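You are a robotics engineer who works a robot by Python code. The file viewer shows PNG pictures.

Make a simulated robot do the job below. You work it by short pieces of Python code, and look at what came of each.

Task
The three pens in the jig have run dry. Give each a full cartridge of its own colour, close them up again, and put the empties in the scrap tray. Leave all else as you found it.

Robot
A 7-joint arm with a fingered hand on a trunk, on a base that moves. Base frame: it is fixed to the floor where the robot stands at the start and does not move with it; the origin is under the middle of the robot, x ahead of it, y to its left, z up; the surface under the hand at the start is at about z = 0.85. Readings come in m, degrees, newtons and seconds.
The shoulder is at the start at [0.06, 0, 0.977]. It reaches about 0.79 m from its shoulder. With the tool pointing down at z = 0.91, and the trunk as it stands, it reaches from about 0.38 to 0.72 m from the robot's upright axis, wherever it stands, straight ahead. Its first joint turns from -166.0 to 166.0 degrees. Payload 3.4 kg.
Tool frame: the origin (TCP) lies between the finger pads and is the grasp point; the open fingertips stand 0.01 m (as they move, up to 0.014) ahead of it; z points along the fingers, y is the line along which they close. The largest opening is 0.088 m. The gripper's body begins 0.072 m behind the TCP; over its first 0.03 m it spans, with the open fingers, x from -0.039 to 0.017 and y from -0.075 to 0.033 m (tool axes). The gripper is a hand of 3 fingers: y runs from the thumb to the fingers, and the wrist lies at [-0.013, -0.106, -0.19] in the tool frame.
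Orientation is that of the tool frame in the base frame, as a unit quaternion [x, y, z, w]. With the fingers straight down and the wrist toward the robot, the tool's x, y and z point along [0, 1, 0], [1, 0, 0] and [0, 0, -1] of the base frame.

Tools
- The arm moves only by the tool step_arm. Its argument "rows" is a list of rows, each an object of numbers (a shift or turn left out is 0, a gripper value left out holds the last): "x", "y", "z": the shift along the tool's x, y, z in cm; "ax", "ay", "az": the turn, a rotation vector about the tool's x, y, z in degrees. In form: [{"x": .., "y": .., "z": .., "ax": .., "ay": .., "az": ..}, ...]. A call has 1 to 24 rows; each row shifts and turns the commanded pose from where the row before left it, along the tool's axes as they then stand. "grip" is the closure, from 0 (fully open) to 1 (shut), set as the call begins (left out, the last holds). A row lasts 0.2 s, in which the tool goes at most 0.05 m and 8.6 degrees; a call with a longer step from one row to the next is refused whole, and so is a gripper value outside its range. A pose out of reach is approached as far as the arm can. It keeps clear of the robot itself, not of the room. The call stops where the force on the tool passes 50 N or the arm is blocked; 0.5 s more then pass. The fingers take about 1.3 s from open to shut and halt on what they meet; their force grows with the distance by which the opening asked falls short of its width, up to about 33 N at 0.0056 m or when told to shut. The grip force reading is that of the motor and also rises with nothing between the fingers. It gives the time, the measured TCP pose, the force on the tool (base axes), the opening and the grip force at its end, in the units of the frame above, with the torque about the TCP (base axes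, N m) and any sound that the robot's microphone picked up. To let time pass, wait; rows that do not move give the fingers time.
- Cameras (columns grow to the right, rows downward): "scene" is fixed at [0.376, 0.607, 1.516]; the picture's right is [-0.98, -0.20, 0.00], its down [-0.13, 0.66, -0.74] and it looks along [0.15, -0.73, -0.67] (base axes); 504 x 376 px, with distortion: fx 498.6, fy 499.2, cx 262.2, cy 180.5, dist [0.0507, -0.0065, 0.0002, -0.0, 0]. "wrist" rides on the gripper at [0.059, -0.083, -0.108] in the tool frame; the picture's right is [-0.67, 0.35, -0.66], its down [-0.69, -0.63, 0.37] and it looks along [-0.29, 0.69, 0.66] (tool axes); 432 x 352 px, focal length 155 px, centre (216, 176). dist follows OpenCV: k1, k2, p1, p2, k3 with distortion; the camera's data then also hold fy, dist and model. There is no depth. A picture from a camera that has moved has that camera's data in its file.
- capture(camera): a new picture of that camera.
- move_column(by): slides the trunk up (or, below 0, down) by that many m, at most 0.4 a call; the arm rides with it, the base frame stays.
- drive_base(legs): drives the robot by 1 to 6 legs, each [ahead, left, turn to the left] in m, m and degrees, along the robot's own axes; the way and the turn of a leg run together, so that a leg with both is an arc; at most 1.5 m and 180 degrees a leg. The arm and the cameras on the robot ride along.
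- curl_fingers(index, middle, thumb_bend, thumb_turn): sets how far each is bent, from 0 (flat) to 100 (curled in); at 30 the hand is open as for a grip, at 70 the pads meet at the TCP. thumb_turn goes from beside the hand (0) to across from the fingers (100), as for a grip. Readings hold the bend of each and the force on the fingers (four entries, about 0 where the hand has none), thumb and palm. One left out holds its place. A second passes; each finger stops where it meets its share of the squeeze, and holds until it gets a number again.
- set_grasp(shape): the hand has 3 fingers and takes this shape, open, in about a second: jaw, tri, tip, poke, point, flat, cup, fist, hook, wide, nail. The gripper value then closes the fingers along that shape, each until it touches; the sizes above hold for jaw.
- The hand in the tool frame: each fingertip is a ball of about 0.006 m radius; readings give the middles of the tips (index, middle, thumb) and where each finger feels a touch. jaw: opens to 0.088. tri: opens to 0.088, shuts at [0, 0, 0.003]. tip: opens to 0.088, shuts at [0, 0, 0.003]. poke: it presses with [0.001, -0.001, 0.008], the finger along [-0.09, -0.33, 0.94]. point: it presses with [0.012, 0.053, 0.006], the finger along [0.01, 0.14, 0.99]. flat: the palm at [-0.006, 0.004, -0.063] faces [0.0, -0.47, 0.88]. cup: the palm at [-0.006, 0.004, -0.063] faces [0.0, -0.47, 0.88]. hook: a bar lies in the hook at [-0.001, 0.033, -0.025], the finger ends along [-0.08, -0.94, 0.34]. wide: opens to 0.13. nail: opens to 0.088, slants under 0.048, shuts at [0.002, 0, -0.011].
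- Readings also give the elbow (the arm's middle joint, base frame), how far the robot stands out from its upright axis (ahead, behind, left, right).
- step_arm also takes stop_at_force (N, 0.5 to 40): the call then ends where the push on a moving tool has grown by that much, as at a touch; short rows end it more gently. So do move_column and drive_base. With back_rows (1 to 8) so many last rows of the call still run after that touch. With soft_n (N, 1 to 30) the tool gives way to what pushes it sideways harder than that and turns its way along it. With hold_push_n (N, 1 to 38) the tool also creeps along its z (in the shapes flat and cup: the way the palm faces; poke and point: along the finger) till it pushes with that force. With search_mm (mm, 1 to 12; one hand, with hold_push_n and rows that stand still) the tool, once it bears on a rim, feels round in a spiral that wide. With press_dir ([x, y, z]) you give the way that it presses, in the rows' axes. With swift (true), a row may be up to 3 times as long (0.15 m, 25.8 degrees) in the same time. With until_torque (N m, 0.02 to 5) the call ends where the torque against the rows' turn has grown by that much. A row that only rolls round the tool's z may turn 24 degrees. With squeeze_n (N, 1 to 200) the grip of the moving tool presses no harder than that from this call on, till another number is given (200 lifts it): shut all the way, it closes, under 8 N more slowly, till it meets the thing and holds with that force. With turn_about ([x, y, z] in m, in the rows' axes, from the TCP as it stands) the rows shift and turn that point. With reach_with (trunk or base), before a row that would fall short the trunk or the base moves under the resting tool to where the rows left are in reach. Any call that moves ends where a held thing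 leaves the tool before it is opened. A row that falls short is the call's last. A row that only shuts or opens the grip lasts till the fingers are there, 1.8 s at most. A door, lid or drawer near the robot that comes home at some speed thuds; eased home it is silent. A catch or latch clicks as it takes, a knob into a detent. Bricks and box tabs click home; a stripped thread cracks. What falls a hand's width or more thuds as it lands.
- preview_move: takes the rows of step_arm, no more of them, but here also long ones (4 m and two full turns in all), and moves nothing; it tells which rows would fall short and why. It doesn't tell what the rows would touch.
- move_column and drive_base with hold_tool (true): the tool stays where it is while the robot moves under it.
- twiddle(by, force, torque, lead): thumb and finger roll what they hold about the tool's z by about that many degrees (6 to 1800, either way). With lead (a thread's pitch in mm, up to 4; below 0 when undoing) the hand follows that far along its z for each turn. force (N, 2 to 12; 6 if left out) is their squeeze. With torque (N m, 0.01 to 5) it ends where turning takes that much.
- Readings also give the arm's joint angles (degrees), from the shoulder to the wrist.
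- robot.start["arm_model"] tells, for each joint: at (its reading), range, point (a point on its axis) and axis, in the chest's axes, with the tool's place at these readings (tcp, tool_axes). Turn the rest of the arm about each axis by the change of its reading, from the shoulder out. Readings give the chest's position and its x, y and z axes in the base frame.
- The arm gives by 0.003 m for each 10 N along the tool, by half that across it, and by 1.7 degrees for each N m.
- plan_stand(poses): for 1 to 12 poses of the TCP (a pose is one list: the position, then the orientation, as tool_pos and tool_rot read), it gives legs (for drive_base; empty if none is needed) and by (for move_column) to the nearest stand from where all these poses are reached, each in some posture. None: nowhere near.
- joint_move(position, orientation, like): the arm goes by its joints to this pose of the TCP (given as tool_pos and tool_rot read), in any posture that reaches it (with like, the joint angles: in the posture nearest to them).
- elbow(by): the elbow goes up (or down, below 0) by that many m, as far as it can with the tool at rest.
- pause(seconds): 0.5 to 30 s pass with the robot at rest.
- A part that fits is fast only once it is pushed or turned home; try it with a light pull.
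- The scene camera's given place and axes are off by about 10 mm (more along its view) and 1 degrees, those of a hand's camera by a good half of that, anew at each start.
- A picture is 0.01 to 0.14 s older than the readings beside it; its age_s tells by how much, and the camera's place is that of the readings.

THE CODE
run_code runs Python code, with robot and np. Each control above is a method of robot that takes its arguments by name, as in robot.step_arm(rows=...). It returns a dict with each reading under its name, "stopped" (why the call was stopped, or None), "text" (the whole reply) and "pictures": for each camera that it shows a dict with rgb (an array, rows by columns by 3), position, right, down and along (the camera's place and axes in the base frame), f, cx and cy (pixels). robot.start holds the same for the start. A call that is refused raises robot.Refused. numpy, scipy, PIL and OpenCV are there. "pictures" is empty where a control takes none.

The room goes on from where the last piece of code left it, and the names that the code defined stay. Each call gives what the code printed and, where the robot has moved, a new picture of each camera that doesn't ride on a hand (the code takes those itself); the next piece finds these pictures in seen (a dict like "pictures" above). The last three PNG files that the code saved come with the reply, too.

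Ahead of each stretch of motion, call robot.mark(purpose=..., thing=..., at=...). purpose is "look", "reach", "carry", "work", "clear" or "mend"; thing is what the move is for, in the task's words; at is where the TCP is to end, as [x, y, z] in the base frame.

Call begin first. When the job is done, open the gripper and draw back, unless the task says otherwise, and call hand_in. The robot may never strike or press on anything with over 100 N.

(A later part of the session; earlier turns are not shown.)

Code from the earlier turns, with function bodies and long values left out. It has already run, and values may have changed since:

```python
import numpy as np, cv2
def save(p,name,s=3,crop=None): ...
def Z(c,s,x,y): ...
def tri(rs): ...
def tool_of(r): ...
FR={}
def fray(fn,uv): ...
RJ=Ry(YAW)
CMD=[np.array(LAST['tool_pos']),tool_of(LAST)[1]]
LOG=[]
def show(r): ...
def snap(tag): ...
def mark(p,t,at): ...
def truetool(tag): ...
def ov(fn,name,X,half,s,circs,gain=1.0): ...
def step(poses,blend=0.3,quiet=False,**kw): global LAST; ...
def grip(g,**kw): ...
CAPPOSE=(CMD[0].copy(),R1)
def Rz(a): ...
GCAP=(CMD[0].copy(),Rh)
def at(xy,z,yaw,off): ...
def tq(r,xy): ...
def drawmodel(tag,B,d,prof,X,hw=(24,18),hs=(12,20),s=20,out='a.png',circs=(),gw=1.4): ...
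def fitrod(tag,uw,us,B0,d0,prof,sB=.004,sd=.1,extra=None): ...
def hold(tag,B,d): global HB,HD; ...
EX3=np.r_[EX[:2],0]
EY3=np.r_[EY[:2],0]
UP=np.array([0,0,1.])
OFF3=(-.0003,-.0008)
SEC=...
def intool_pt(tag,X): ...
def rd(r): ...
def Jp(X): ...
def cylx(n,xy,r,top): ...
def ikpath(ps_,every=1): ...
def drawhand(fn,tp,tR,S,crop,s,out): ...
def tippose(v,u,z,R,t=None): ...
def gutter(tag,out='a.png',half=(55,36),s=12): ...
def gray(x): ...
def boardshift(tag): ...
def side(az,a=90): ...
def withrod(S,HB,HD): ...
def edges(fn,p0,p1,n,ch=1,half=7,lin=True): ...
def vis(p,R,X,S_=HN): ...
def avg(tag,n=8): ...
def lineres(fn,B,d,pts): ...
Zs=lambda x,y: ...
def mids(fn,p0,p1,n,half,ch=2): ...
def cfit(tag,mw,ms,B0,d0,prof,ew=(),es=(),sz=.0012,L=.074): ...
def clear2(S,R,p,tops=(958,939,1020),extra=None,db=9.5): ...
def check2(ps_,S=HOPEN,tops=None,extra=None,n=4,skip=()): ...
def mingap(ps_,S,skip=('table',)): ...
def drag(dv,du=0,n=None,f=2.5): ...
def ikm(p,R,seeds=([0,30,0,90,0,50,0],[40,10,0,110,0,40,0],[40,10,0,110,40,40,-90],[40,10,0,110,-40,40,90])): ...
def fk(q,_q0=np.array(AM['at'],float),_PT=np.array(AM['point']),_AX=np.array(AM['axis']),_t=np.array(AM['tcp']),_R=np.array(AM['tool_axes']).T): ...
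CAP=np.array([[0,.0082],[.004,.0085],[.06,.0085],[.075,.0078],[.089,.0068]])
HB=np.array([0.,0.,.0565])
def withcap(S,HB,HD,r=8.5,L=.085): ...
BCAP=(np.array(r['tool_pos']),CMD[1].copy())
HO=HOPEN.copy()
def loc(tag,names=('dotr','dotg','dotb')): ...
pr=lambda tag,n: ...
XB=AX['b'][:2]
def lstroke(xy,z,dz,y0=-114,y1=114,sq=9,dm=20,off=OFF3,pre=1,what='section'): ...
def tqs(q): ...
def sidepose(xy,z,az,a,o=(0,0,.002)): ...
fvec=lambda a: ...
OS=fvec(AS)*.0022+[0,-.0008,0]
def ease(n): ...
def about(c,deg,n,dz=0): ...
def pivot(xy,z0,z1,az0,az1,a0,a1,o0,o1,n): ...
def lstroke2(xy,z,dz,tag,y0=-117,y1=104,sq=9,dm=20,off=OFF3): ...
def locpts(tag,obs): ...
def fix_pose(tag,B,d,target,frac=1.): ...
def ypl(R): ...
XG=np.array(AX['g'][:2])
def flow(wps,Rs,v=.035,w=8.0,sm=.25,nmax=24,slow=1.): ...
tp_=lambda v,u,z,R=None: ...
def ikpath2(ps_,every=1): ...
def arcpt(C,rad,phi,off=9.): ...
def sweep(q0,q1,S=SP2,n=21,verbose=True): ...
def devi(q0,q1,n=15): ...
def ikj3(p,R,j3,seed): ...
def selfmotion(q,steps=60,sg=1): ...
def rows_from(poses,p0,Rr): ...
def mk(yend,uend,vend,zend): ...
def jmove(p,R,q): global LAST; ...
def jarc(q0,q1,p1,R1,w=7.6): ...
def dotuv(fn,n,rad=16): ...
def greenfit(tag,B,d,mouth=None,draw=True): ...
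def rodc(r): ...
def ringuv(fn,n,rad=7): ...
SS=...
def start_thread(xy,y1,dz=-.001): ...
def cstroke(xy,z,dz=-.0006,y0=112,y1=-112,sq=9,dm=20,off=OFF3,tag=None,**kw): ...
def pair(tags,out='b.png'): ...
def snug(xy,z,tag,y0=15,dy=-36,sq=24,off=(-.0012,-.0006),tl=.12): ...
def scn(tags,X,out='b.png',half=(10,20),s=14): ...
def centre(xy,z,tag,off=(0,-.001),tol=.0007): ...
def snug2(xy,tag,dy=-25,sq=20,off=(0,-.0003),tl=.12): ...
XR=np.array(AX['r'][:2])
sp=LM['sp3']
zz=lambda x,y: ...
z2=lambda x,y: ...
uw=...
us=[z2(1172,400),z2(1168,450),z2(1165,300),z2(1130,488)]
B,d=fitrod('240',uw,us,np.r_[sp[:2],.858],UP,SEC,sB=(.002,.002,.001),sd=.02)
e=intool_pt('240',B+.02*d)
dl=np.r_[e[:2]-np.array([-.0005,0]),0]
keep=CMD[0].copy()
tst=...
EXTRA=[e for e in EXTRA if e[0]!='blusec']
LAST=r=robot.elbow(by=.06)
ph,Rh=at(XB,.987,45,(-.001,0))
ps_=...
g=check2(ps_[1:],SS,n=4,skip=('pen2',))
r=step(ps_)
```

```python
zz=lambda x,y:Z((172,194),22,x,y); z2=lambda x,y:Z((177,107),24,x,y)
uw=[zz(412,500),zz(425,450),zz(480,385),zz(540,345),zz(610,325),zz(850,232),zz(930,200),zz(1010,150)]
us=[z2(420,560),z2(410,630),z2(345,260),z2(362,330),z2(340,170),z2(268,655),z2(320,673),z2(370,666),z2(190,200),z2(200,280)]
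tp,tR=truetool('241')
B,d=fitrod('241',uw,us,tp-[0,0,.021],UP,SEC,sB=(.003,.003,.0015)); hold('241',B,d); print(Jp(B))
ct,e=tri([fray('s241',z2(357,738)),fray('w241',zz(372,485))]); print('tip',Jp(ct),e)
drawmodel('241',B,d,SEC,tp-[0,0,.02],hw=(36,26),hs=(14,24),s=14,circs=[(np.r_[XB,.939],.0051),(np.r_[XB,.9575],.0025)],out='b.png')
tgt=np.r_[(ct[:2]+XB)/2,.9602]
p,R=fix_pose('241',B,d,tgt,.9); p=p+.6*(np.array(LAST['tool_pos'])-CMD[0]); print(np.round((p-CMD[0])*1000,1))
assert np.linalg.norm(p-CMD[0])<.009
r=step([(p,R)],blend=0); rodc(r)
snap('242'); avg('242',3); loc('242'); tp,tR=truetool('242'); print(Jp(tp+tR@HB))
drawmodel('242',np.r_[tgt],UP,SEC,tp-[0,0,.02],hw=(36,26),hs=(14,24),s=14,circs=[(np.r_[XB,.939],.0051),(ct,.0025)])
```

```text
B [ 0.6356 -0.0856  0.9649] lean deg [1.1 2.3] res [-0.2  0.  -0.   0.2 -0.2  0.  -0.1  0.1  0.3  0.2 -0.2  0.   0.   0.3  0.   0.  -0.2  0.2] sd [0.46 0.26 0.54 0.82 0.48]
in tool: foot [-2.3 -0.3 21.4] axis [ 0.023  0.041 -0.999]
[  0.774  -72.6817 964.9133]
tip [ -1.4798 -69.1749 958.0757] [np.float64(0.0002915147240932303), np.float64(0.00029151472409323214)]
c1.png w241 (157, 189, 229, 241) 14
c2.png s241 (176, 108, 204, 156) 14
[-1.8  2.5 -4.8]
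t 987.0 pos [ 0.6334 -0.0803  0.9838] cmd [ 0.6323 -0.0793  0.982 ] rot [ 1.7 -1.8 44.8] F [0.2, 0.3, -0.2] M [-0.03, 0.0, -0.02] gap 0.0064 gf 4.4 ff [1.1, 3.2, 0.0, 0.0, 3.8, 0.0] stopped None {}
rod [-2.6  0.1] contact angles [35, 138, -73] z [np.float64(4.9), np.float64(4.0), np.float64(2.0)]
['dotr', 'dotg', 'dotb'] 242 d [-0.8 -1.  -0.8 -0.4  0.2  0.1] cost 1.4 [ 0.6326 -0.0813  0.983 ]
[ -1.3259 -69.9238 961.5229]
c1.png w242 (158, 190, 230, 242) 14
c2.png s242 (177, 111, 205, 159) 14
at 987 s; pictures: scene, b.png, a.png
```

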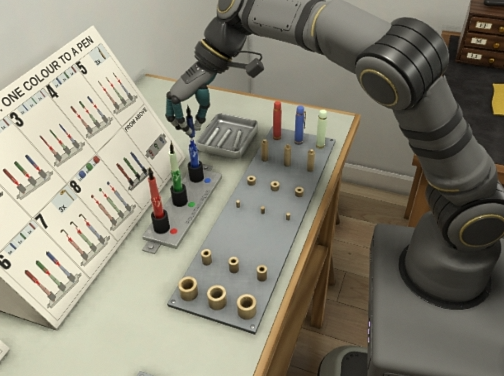

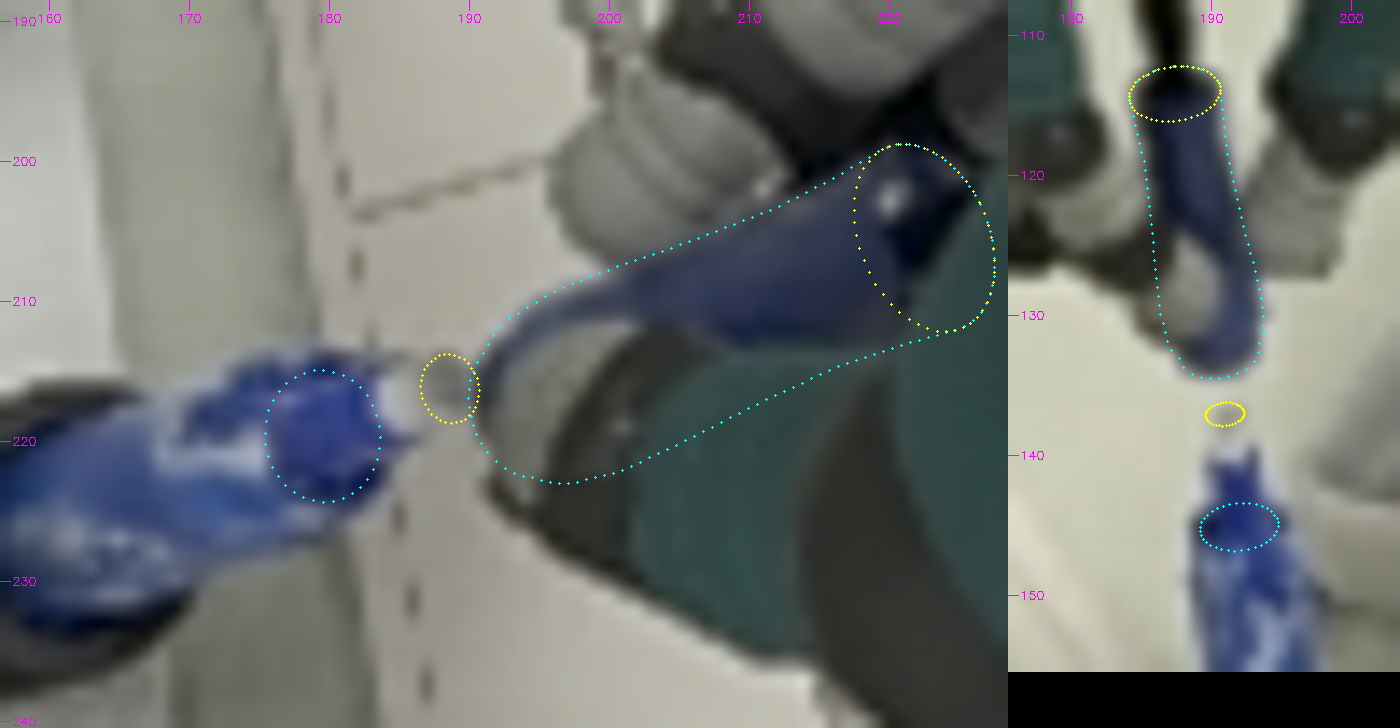

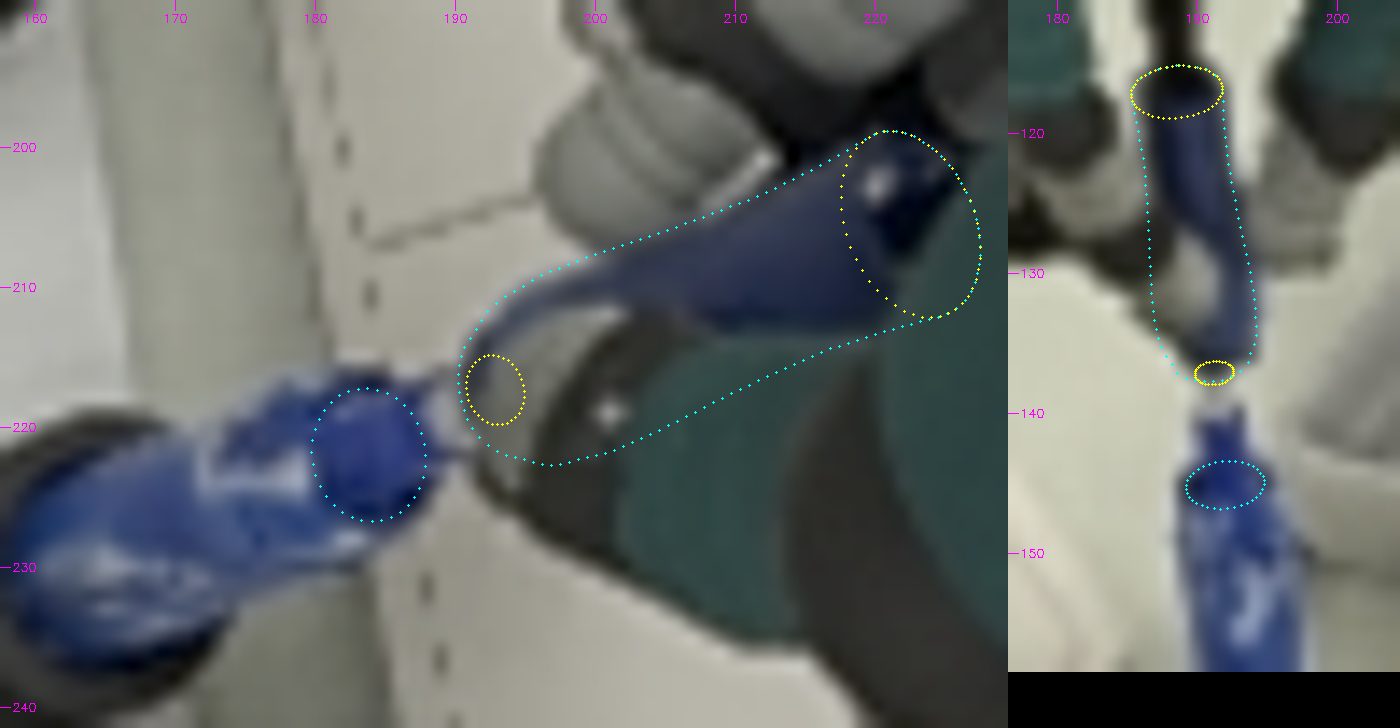

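```python
p,R=CMD[0].copy(),CMD[1].copy(); sh=.0006*EX3-.0004*EY3
r=step([(p-[0,0,z]+sh*k,R) for z,k in((.004,0),(.009,.3),(.014,1),(.018,1),(.021,1),(.023,1),(.025,1))],stop_at_force=2.5,blend=0); rd(r); rodc(r)
snap('243'); avg('243',3); loc('243'); tp,tR=truetool('243'); print(Jp(tp+tR@HB))
drawmodel('243',np.r_[XB,.938],UP,SEC,tp-[0,0,.02],hw=(36,26),hs=(14,24),s=14,circs=[(np.r_[XB,.939],.0051)])
```

```text
t 989.1 pos [ 0.6342 -0.0791  0.9605] cmd [ 0.6328 -0.0798  0.9605] rot [ 1.7 -1.8 44.8] F [-0.2, 0.2, 2.2] M [-0.01, -0.02, 0.04] gap 0.0067 gf 5.9 ff [2.4, 3.6, 0.0, 0.1, 5.0, 0.0] stopped stopped in row 7: the force on the tool changed by as much as was asked; the commanded pose now lies on the row's line, as far along as the tool got {}
t 989.1 bend [70.0, 68.0, 65.0, 100.0] ff [2.4, 3.6, 0.0, 0.1, 5.0, 0.0] F [-0.2, 0.2, 2.2] tips [[3.8, 5.6, 2.5], [-8.9, 8.0, 3.9], [-0.4, -10.8, 2.0]] touch [[1.0, 2.1, 2.9], [-7.0, 4.9, 3.4], [-1.5, -7.1, 1.7]] stopped in row 7: the force on the tool changed by as much as was asked; the commanded pose now lies on the row's line, as far along as the tool got 
rod [-3.  -0.4] contact angles [32, 127, -77] z [np.float64(2.9), np.float64(3.4), np.float64(1.7)]
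['dotr', 'dotg', 'dotb'] 243 d [ 0.1  0.6 -0.9 -0.1 -0.  -0.2] cost 1.0 [ 0.6343 -0.0785  0.9596]
[ -0.1104 -66.9308 938.1939]
c1.png w243 (158, 187, 230, 239) 14
c2.png s243 (177, 122, 205, 170) 14
at 989 s; pictures: scene, a.png
```

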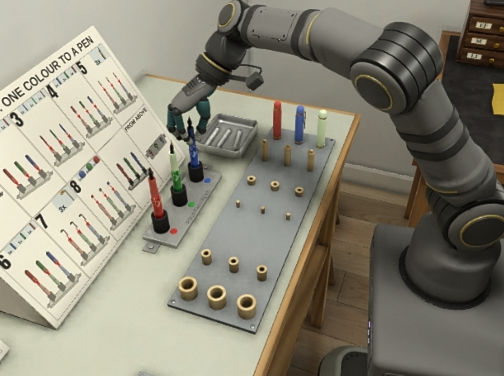

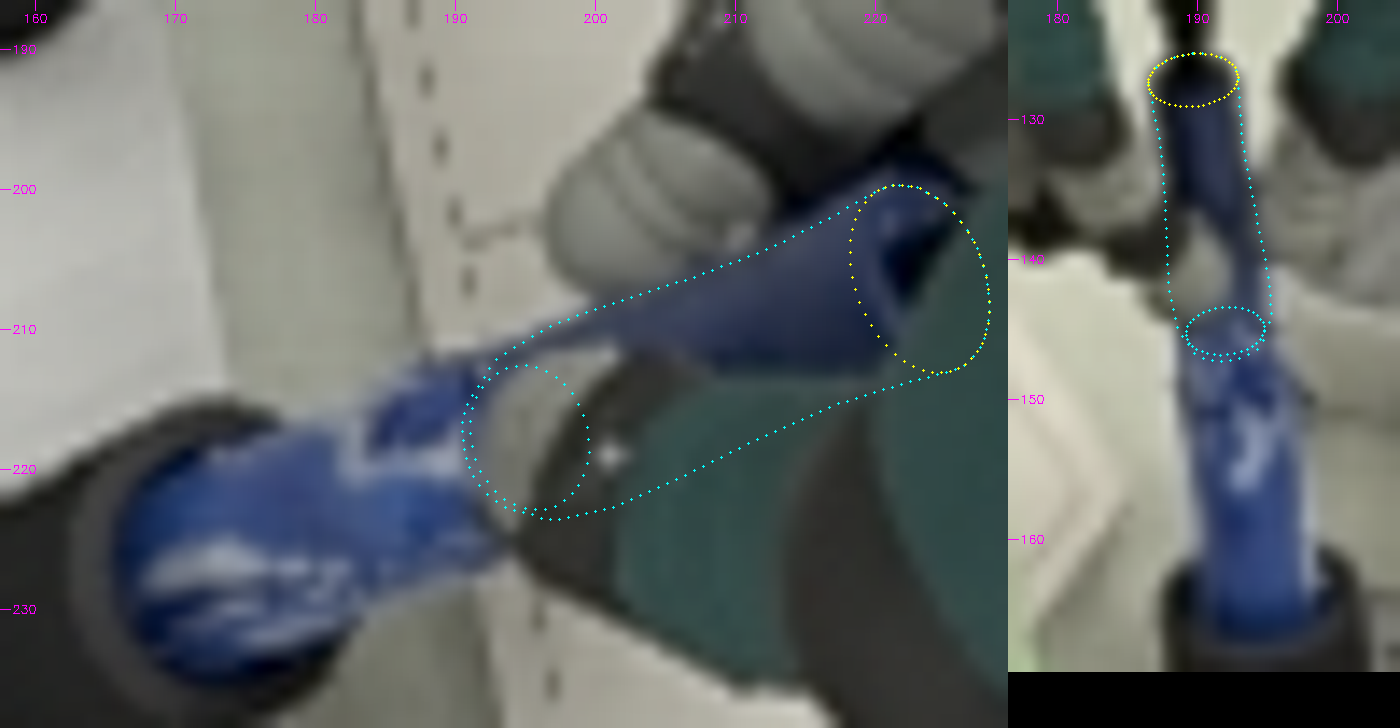

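```python
mark('work','blue pen section: screw on',np.r_[XB,.958])
ps_=start_thread(XB,-105,dz=-.0006); print(len(ps_)); g=check2(ps_,HO,skip=('pen2',),n=3); g2=check2([at(XB,.957,y,OFF3) for y in range(-117,105,8)],HO,skip=('pen2',),n=3); assert min(g,g2)>8
snap('244a')
r=step(ps_,blend=0); rd(r); print(tq(r,XB),r['joint angles'])
snap('244')
if np.linalg.norm(r['wrist_force'])<8 and not r['stopped']:
    r=cstroke(XB,.9595,tag='245',y0=104,y1=-117)
pair(['244a','244','245a','245'],'c.png'); scn(['244a','244','245o','245'],np.r_[XB,.975],half=(12,22))
```

```text
20
[(21.4, 'pen1', [0, -32, -26], 16), (56.0, 'sock2', [0, -22, 2], 8), (59.1, 'board', [62, -95, -122], 19)]
[(16.8, 'pen1', [-9, 36, -24], 27), (48.5, 'board', [62, -95, -122], 0), (53.5, 'sock2', [0, -22, 2], 0)]
t 993.7 pos [ 0.6396 -0.0853  0.9601] cmd [ 0.6378 -0.084   0.9598] rot [  -0.    -0.2 -105.2] F [-0.2, -2.6, 0.8] M [-0.01, 0.01, 0.02] gap 0.0074 gf 6.2 ff [2.8, 4.9, 0.0, 0.1, 3.3, 0.0] stopped None {}
t 993.7 bend [70.0, 67.0, 65.0, 100.0] ff [2.8, 4.9, 0.0, 0.1, 3.3, 0.0] F [-0.2, -2.6, 0.8] tips [[5.4, 5.2, 2.1], [-8.8, 9.3, 2.8], [-0.9, -9.7, 1.2]] touch [[0.3, 2.6, 3.5], [-7.6, 4.8, 4.4], [-1.8, -5.5, 2.3]] None 
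('torque about pen 0.007', 'F tool', array([ 0.9,  2.4, -0.8]), 'pen in tool', array([-5.6, -0.5])) [-32.7, 70.5, -95.6, 59.2, 38.2, 98.8, 77.5]
open (997.8, [0.6, 0.2, -0.4], None, False, [-1.2, -0.9]) shut [-0.8, 0.0, -0.5] [4.7, 1.4, 5.9] 0.0067
    1002.5 [0.6354, -0.0839, 0.9597] -117 [-1.6, 0.1, 0.5] [6.2, 2.4, 4.9] [[6, 8, 4], [-9, 6, 3], [2, -11, 1]] torque about pen 0.018 None False  [-27  70 -93  50  38 108  90]
at 1002 s; pictures: scene, c.png, b.png
```

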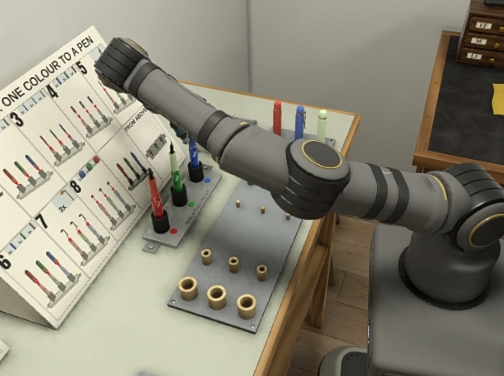

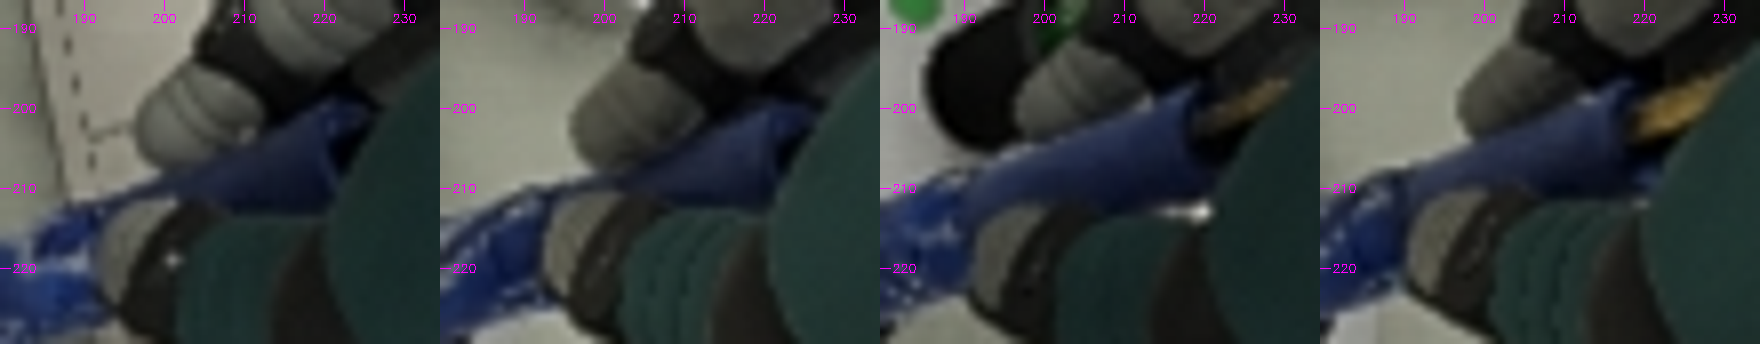

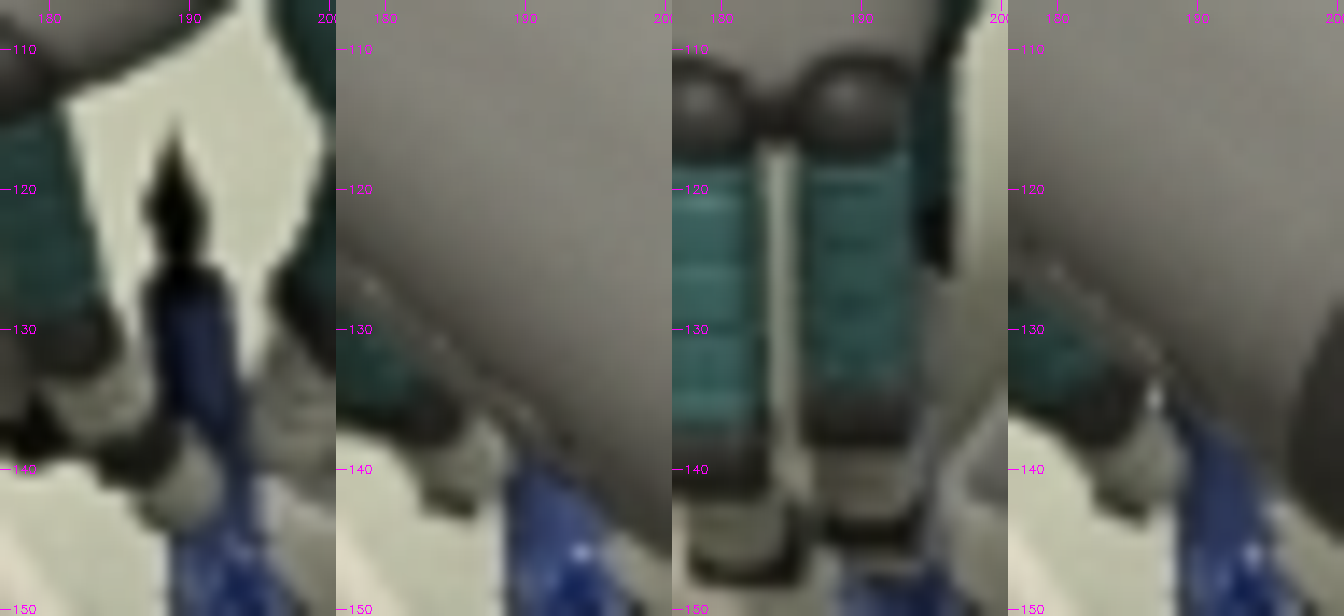

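```python
print(LAST['elbow'])
done=[]
for i,t in enumerate(('246','247','248','249','250')):
    r=cstroke(XB,.9592-.0004*i,tag=t,y0=104,y1=-117); done.append(t)
    if r['stopped'] or np.linalg.norm(r['wrist_force'])>8 or r['elbow'][2]<1.0 or float(tq(r,XB)[0][17:])>.065: break
print(LAST['elbow'])
pair([t+k for t in done[:2] for k in('a','')],'a.png')
if len(done)>2: pair([t+k for t in done[2:4] for k in('a','')],'b.png')
if len(done)>4: pair([t+k for t in done[4:] for k in('a','')],'c.png')
```

```text
[0.4044, 0.1085, 1.0606]
open (1006.3, [0.6, -0.3, 1.1], None, False, [0.3, -0.3]) shut [-1.2, -0.2, 0.0] [2.7, 0.3, 2.6] 0.0071
    1011.3 [0.6345, -0.0832, 0.9604] -117 [-0.9, -1.8, 0.3] [7.3, 2.8, 4.8] [[6, 9, 4], [-10, 5, 3], [1, -11, 2]] torque about pen 0.030 None False  [-27  70 -92  50  37 108  90]
open (1015.4, [0.5, -0.2, 1.0], None, False, [0.3, 0.5]) shut [0.4, -0.5, 0.1] [4.8, 0.9, 5.8] 0.0053
    1020.3 [0.6353, -0.0835, 0.9612] -117 [-2.3, -0.8, -0.1] [7.1, 4.1, 6.7] [[4, 8, 3], [-10, 6, 3], [0, -11, 3]] torque about pen 0.007 None False  [-27  70 -92  50  37 107  90]
open (1024.3, [-0.4, -0.9, 0.1], None, False, [-0.2, -0.7]) shut [-0.5, -0.1, 0.2] [3.3, 0.6, 3.8] 0.0065
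    1029.1 [0.6345, -0.0841, 0.9607] -117 [-0.9, -1.9, -0.5] [9.5, 5.5, 7.3] [[5, 7, 3], [-9, 6, 3], [2, -12, 2]] torque about pen 0.009 None False  [-27  69 -90  50  35 107  91]
open (1033.0, [-0.2, 0.6, -0.4], None, False, [0.0, -0.8]) shut [-0.6, -1.1, 1.2] [3.6, 0.9, 4.6] 0.0044
    1037.8 [0.6348, -0.084, 0.9596] -117 [-0.4, -1.8, -0.2] [7.2, 1.5, 4.9] [[5, 8, 4], [-10, 6, 4], [2, -11, 3]] torque about pen 0.009 None False  [-27  69 -90  51  35 107  91]
open (1041.9, [-0.3, 0.2, 0.6], None, False, [-0.4, -0.7]) shut [-1.7, -0.1, 0.3] [5.9, 0.6, 5.2] 0.0042
    1046.5 [0.6361, -0.0846, 0.9579] -117 [0.5, -3.1, 0.7] [10.4, 3.2, 6.9] [[4, 6, 3], [-9, 6, 4], [-1, -11, 2]] torque about pen 0.047 None False  [-27  68 -88  51  33 106  92]
[0.4053, 0.1067, 1.0713]
at 1047 s; pictures: scene, a.png, b.png, c.png
```

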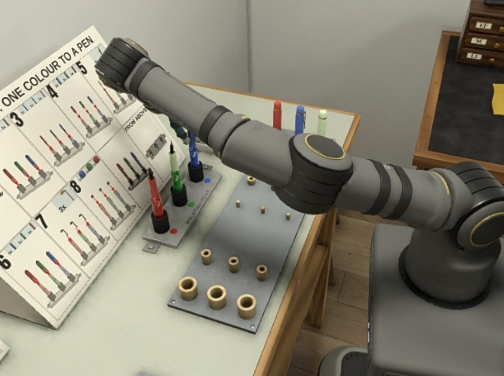

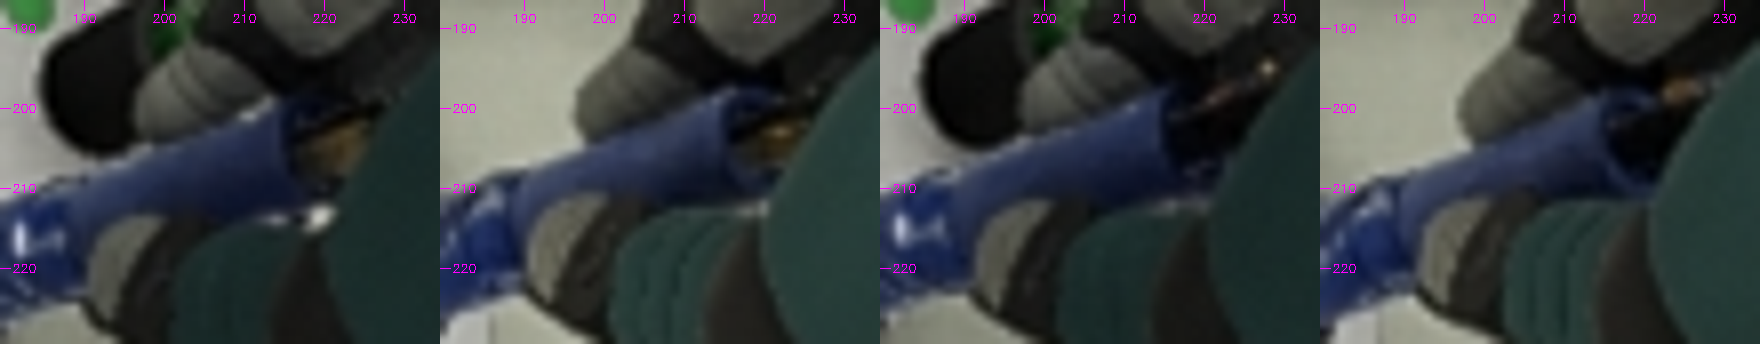

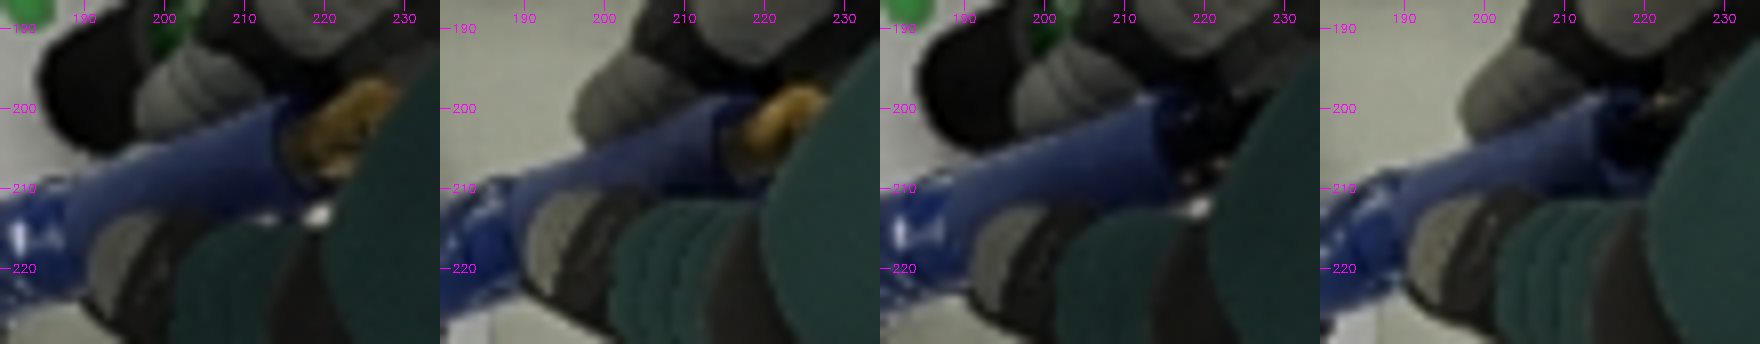

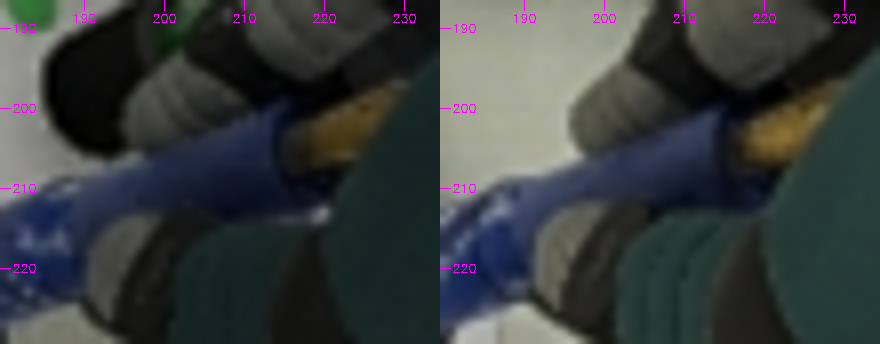

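```python
r=cstroke(XB,.9575,tag='251',y0=104,y1=-26,sq=10,dm=14,dz=-.0003,off=(-.0003,-.0006))
pair(['251a','251'],'c.png'); scn(['172','244a','251'],np.r_[XB,.975],half=(12,22))
```

```text
open (1050.6, [-0.4, 1.1, 0.4], None, False, [-0.7, -0.8]) shut [-1.7, 2.2, 0.0] [6.1, 0.9, 5.1] 0.0058
    1054.9 [0.6383, -0.0807, 0.9595] -26 [5.5, 6.2, 0.3] [8.0, 6.8, 8.7] [[5, -4, 1], [-10, 7, 4], [2, -9, 2]] torque about pen 0.052 None False  [-56  30 -81 102  28  38   5]
at 1055 s; pictures: scene, c.png, b.png
```

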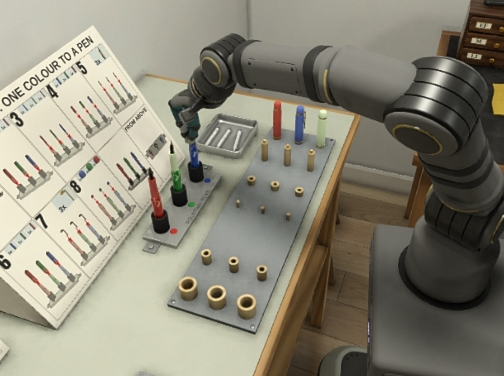

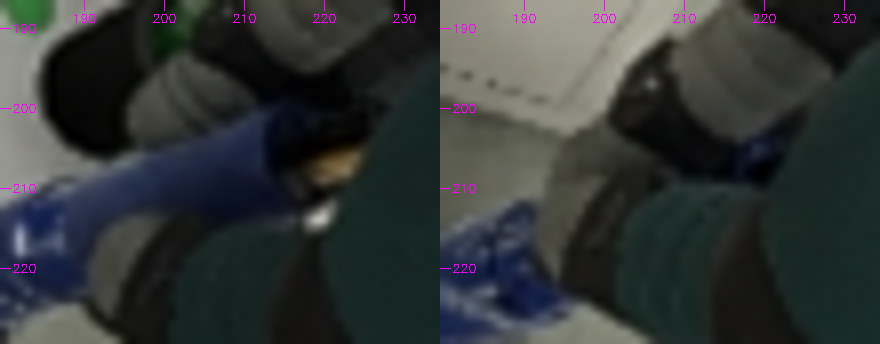

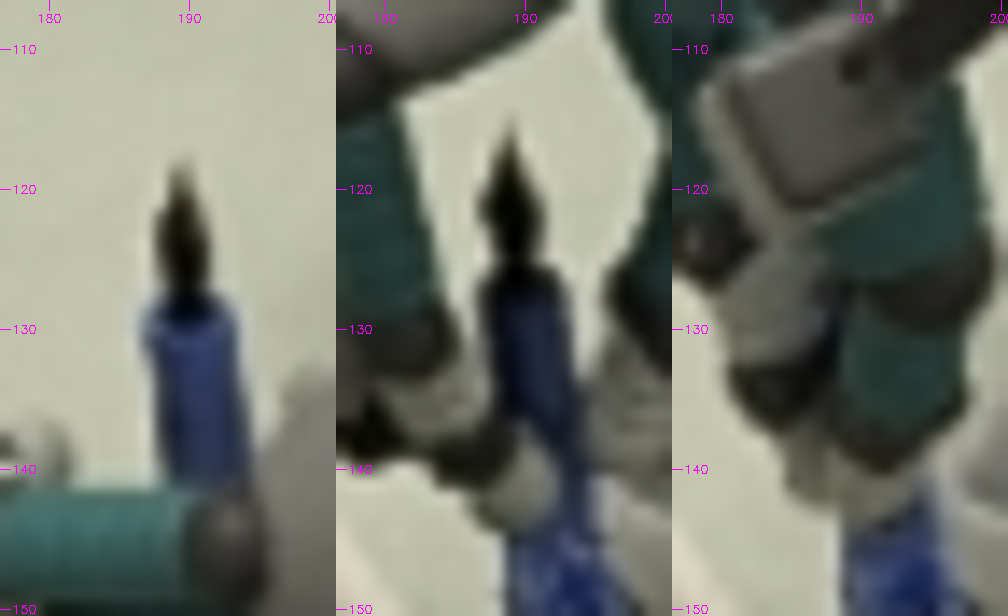

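```python
TOPS=[996,996,996]
r=grip(.70); rd(r); print(CMD[0],r['tool_pos'],r['joint angles'])
snap('252'); avg('252',4); loc('252'); intool_pt('252',np.r_[XB,.957])
pair(['175','251o','252'],'c.png'); scn(['172','244a','252'],np.r_[XB,.975],half=(12,22))
scn(['46','47','240','252'],np.r_[XR,.975],half=(12,22),out='a.png')
```

```text
t 1057.6 pos [ 0.6402 -0.0798  0.9597] cmd [ 0.6352 -0.0826  0.9578] rot [ -0.3  -1.  -26.2] F [-1.0, -0.7, -0.3] M [-0.03, -0.01, 0.02] gap 0.0281 gf 0.0 ff [0.0, 0.0, 0.0, 0.0, 0.0, 0.0] stopped None {}
t 1057.6 bend [58.0, 57.0, 57.0, 100.0] ff [0.0, 0.0, 0.0, 0.0, 0.0, 0.0] F [-1.0, -0.7, -0.3] tips [[5.2, 20.9, 3.3], [-8.7, 19.7, 3.8], [-0.6, -21.4, 2.0]] touch [] None 
[ 0.6352 -0.0826  0.9578] [0.6402, -0.0798, 0.9597] [-56.3, 30.1, -81.6, 102.1, 27.9, 37.3, 4.9]
['dotg', 'dotb'] 252 d [-1.   1.9 -0.5  0.2  0.2 -0.1] cost 2.1 [ 0.6392 -0.0779  0.9592]
in tool [-6.4 -1.   2.2]
at 1058 s; pictures: scene, c.png, b.png, a.png
```

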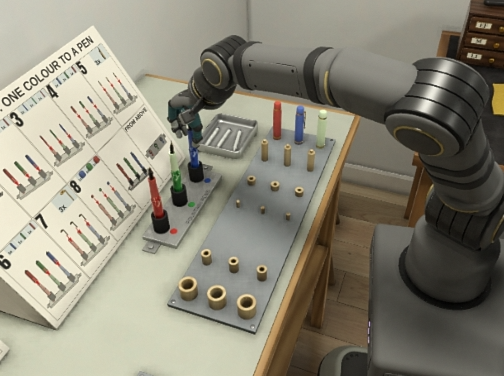

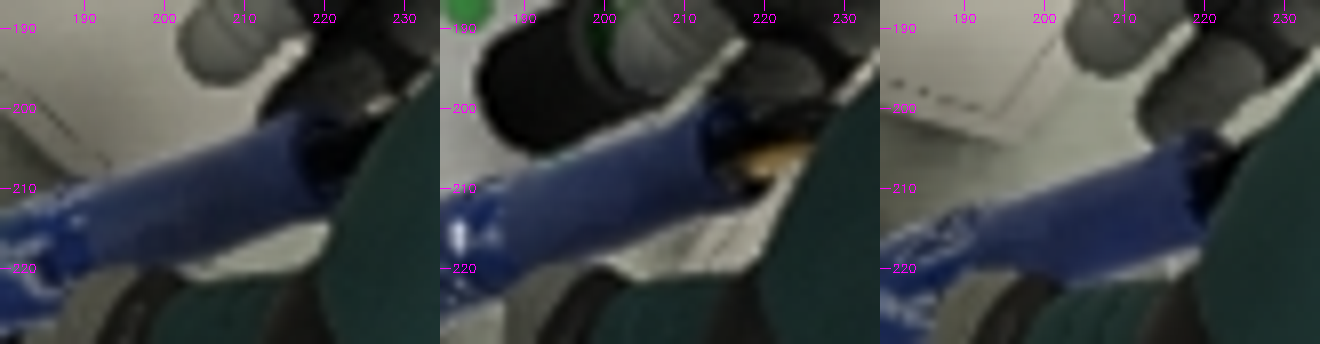

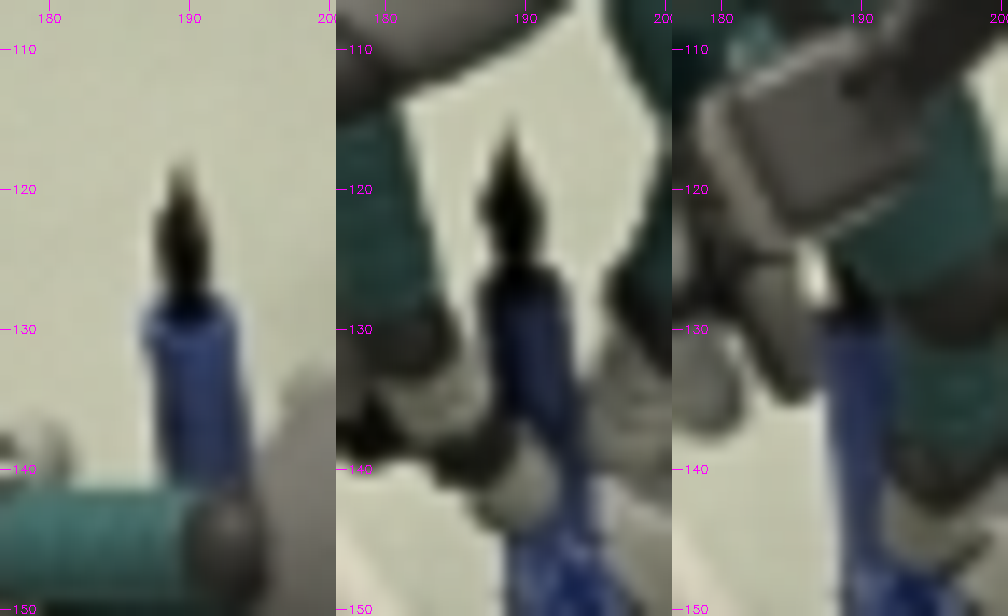

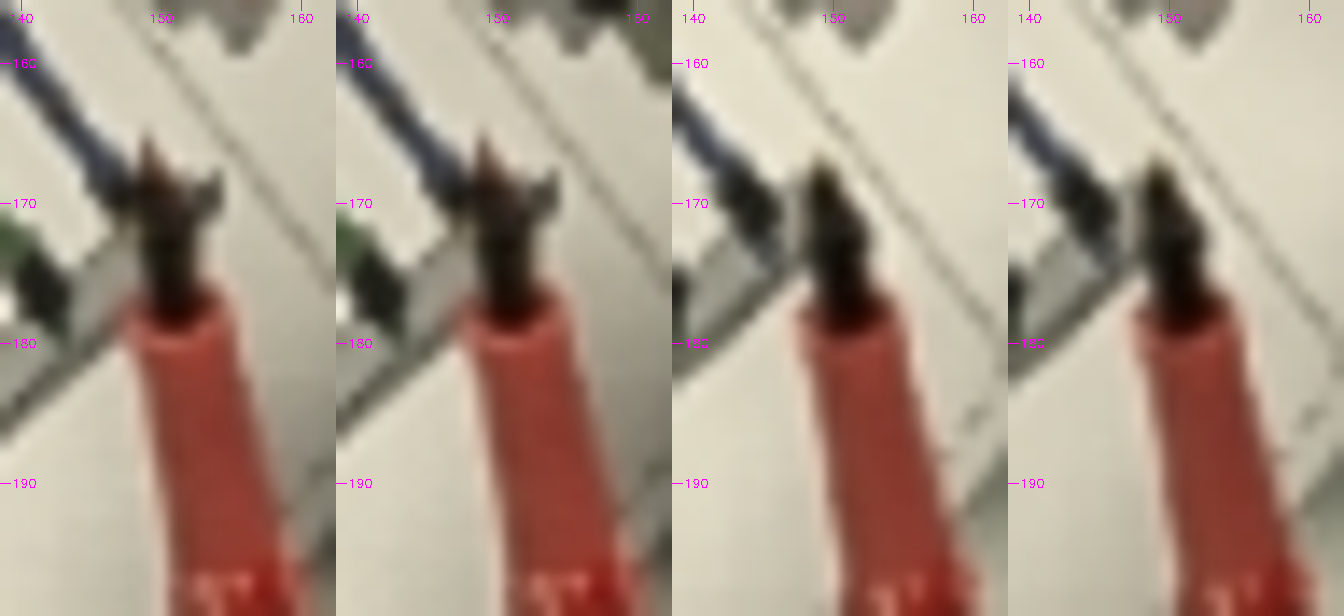

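```python
CMD[0],CMD[1]=tool_of(LAST); CMD[0]=CMD[0].copy()
ch=np.array(LAST['chest position'])
AZ0,AZ1=88,62
for nm,xy in(('b',XB),('g',XG),('r',XR)):
    k={'b':'pen2','g':'pen1','r':'pen0'}[nm]
    for az in(AZ0,AZ1):
        p,R=sidepose(xy,.956,az,66,OS); q,e=ikj3(p,R,0,[20,10,0,125,-60,-45,-40]); print(nm,az,np.round(q).astype(int),round(e,1),end=' '); check2([(p,R)],HO,skip=(k,),n=3)
def back(xy,az,dist): 
    p,R=sidepose(xy,.956,az,66,OS); f=R[:,2].copy(); f[2]=0; return p-dist*f/np.linalg.norm(f),R
pb0,Rb0=back(XB,AZ0,.04); pb0=pb0+[0,0,.012]
qb,e=ikj3(pb0,Rb0,-10,[20,10,0,125,-60,-45,-40]); print(qb,e)
up=[(CMD[0]+[0,0,z]-CMD[1][:,0]*x,CMD[1].copy()) for z,x in((.008,.003),(.03,.005),(.056,.005),(.07,.005))]
qu=ikpath2(up,9); print(devi(qu,qb)); sweep(qu,qb,S=HO,n=9)
```

```text
b 88 [ 33   9   0 122 -86 -56 -23] 0.0 [(21.0, 'tp2', [62, -95, -122], 0), (22.1, 'pen1', [-9, 34, -20], 0), (30.8, 'tp1', [62, -95, -122], 0)]
b 62 [ 19   0   0 134 -43 -31 -44] 0.0 [(10.3, 'pen1', [7, 36, -24], 0), (49.3, 'sock2', [5, 21, 2], 0), (55.6, 'sock1', [6, 32, -10], 0)]
g 88 [ 21   5   0 128 -76 -48 -26] 0.0 [(22.0, 'pen0', [-9, 34, -20], 0), (25.4, 'pen2', [0, -31, -7], 0), (49.3, 'sock1', [5, 21, 2], 0)]
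g 62 [  5  -1   0 135 -16 -26 -63] 0.0 [(10.3, 'pen0', [7, 36, -24], 0), (36.4, 'pen2', [0, -31, -7], 0), (49.3, 'sock1', [5, 21, 2], 0)]
r 88 [  8   4   0 129 -63 -39 -31] 0.0 [(25.2, 'pen1', [0, -31, -7], 0), (49.2, 'sock0', [5, 21, 2], 0), (60.6, 'sock1', [0, -31, -7], 0)]
r 62 [ -9   2   0 132  15 -25 -87] 0.0 [(36.1, 'pen1', [0, -31, -7], 0), (49.3, 'sock0', [5, 21, 2], 0), (63.1, 'hr', [62, -95, -122], 0)]
[ 26.3798   0.5182 -10.     130.3927 -88.5194 -58.7058 -22.0244] 3.2243035238228714e-12
0 [-57  30 -83 101  27  39   5] 0.0
3 [-58  28 -88  92  24  49   6] 0.0
(np.float64(0.18069556733527406), np.float64(0.3829625395012149), np.float64(0.0))
[-58  28 -88  92  24  49   6] [   2.  -71. 1030.] elb [0.27 0.12 1.2 ] wr [ 0.54 -0.03  1.22] (27.5, 'pen2')
[-48  24 -78  97  10  35   3] [   6. -150. 1002.] elb [0.27 0.09 1.21] wr [ 0.54 -0.07  1.18] (54.9, 'pen2')
[-37  21 -68 102  -4  22  -1] [   8. -207.  985.] elb [0.27 0.07 1.21] wr [ 0.53 -0.11  1.14] (63.4, 'pen2')
[-26  18 -59 107 -18   9  -4] [  14. -238.  975.] elb [0.27 0.05 1.22] wr [ 0.51 -0.13  1.12] (72.3, 'pen2')
[-16  14 -49 111 -32  -5  -8] [  21. -243.  972.] elb [0.26 0.03 1.22] wr [ 0.49 -0.14  1.09] (70.7, 'tp1')
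[ -5  11 -39 116 -46 -18 -11] [  26. -223.  972.] elb [0.25 0.02 1.23] wr [ 0.47 -0.15  1.08] (54.0, 'tp1')
[  5   7 -29 121 -60 -32 -15] [  21. -182.  973.] elb [0.23 0.01 1.23] wr [ 0.45 -0.15  1.07] (37.8, 'pen2')
[ 16   4 -20 126 -74 -45 -19] [  -0. -127.  973.] elb [0.22 0.01 1.23] wr [ 0.43 -0.15  1.06] (2.6, 'pen2')
[ 26   1 -10 130 -89 -59 -22] [-43. -68. 968.] elb [0.2  0.01 1.23] wr [ 0.41 -0.14  1.06] (28.6, 'pen2')
at 1058 s; pictures: none, as the robot has not moved
```

```python
snap('300')
save(FR['s300']['p'],'a.png',2); save(FR['w300']['p'],'b.png',2)
print(LAST['text'])
print(OS, CAP, SEC, EXTRA, CAPPOSE, BCAP, GCAP)
```

```text
clock: 1057.6
tool_pos: [0.6402, -0.0798, 0.9597]
tool_rot: [0.889, 0.457, 0.005, 0.008]
wrist_force: [-1.0, -0.7, -0.3]
mean force: [0.89, 0.84, 0.21]
moment: [-0.03, -0.01, 0.02]
finger_gap: 0.0281
grasp_force: 0.0
shape: jaw
bend: [58.0, 57.0, 57.0, 100.0]
finger forces: [0.0, 0.0, 0.0, 0.0, 0.0, 0.0]
fingertips: [[0.0052, 0.0209, 0.0033], [-0.0087, 0.0197, 0.0038], [-0.0006, -0.0214, 0.002]]
joint angles: [-56.3, 30.1, -81.6, 102.1, 27.9, 37.3, 4.9]
elbow: [0.2732, 0.123, 1.1992]
joints allow a turn about the tool's z of: [100.0, -130.0]
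trunk travel left (down, up): [-0.448, 0.142]
robot x, y, heading: [0.1118, 0.0324, -0.3]
stands out: [0.57, 0.264, 0.267, 0.267]
chest position: [0.1105, 0.0305, 0.9742]
chest axes: [[1.0, 0.0, 0.0002], [0.0, 1.0, -0.0006], [-0.0002, 0.0006, 1.0]]
[-0.0009 -0.0008  0.002 ] [[0.     0.0082]
 [0.004  0.0085]
 [0.06   0.0085]
 [0.075  0.0078]
 [0.089  0.0068]] [[0.     0.0051]
 [0.003  0.0051]
 [0.0031 0.0062]
 [0.008  0.0065]
 [0.014  0.0062]
 [0.022  0.0056]
 [0.031  0.0052]
 [0.037  0.0054]
 [0.0415 0.0057]] [('redcap', np.float64(-106.82858535775023), np.float64(-248.00810864851033), 11, 948), ('grncap', np.float64(-202.5676595770942), np.float64(-247.52609090689532), 11, 948), ('tp1', np.float64(-106.18554897049611), np.float64(-169.77429111841224), 6, 907), ('tp2', np.float64(-154.06636093530935), np.float64(-169.60276907384778), 6, 907), ('tp3', np.float64(-201.94290078779292), np.float64(-169.3941007297894), 6, 907), ('ring1', np.float64(-104.45138170888313), np.float64(176.72020162411576), 14, 882), ('ring2', np.float64(-152.25774226345993), np.float64(176.9682337038231), 14, 882), ('ring3', np.float64(-200.16465187151957), np.float64(177.23508197539658), 14, 882), ('hg', np.float64(-104.2), np.float64(110.6), 8, 882), ('hr', np.float64(-152.3), np.float64(110.7), 8, 882), ('hb', np.float64(-200.1), np.float64(110.9), 8, 882), ('sr1', np.float64(-105.9), np.float64(-93.7), 7, 870), ('sr2', np.float64(-153.8), np.float64(-93.4), 7, 870), ('sr3', np.float64(-201.7), np.float64(-93.1), 7, 870), ('blucap', np.float64(-154.7), np.float64(-247.8), 11, 948)] (array([ 0.502 , -0.2394,  0.9119]), array([[ 0.1635,  0.986 ,  0.0319],
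       [ 0.9855, -0.1617, -0.0519],
       [-0.046 ,  0.0399, -0.9981]])) (array([ 0.4539, -0.2323,  0.9123]), array([[ 0.9948,  0.0981,  0.0259],
       [ 0.0983, -0.9951, -0.0075],
       [ 0.025 ,  0.01  , -0.9996]])) (array([ 0.4091, -0.2214,  0.9125]), array([[ 0.163 ,  0.9865,  0.0174],
       [ 0.9861, -0.1623, -0.0349],
       [-0.0316,  0.0229, -0.9992]]))
at 1058 s; pictures: a.png, b.png
```

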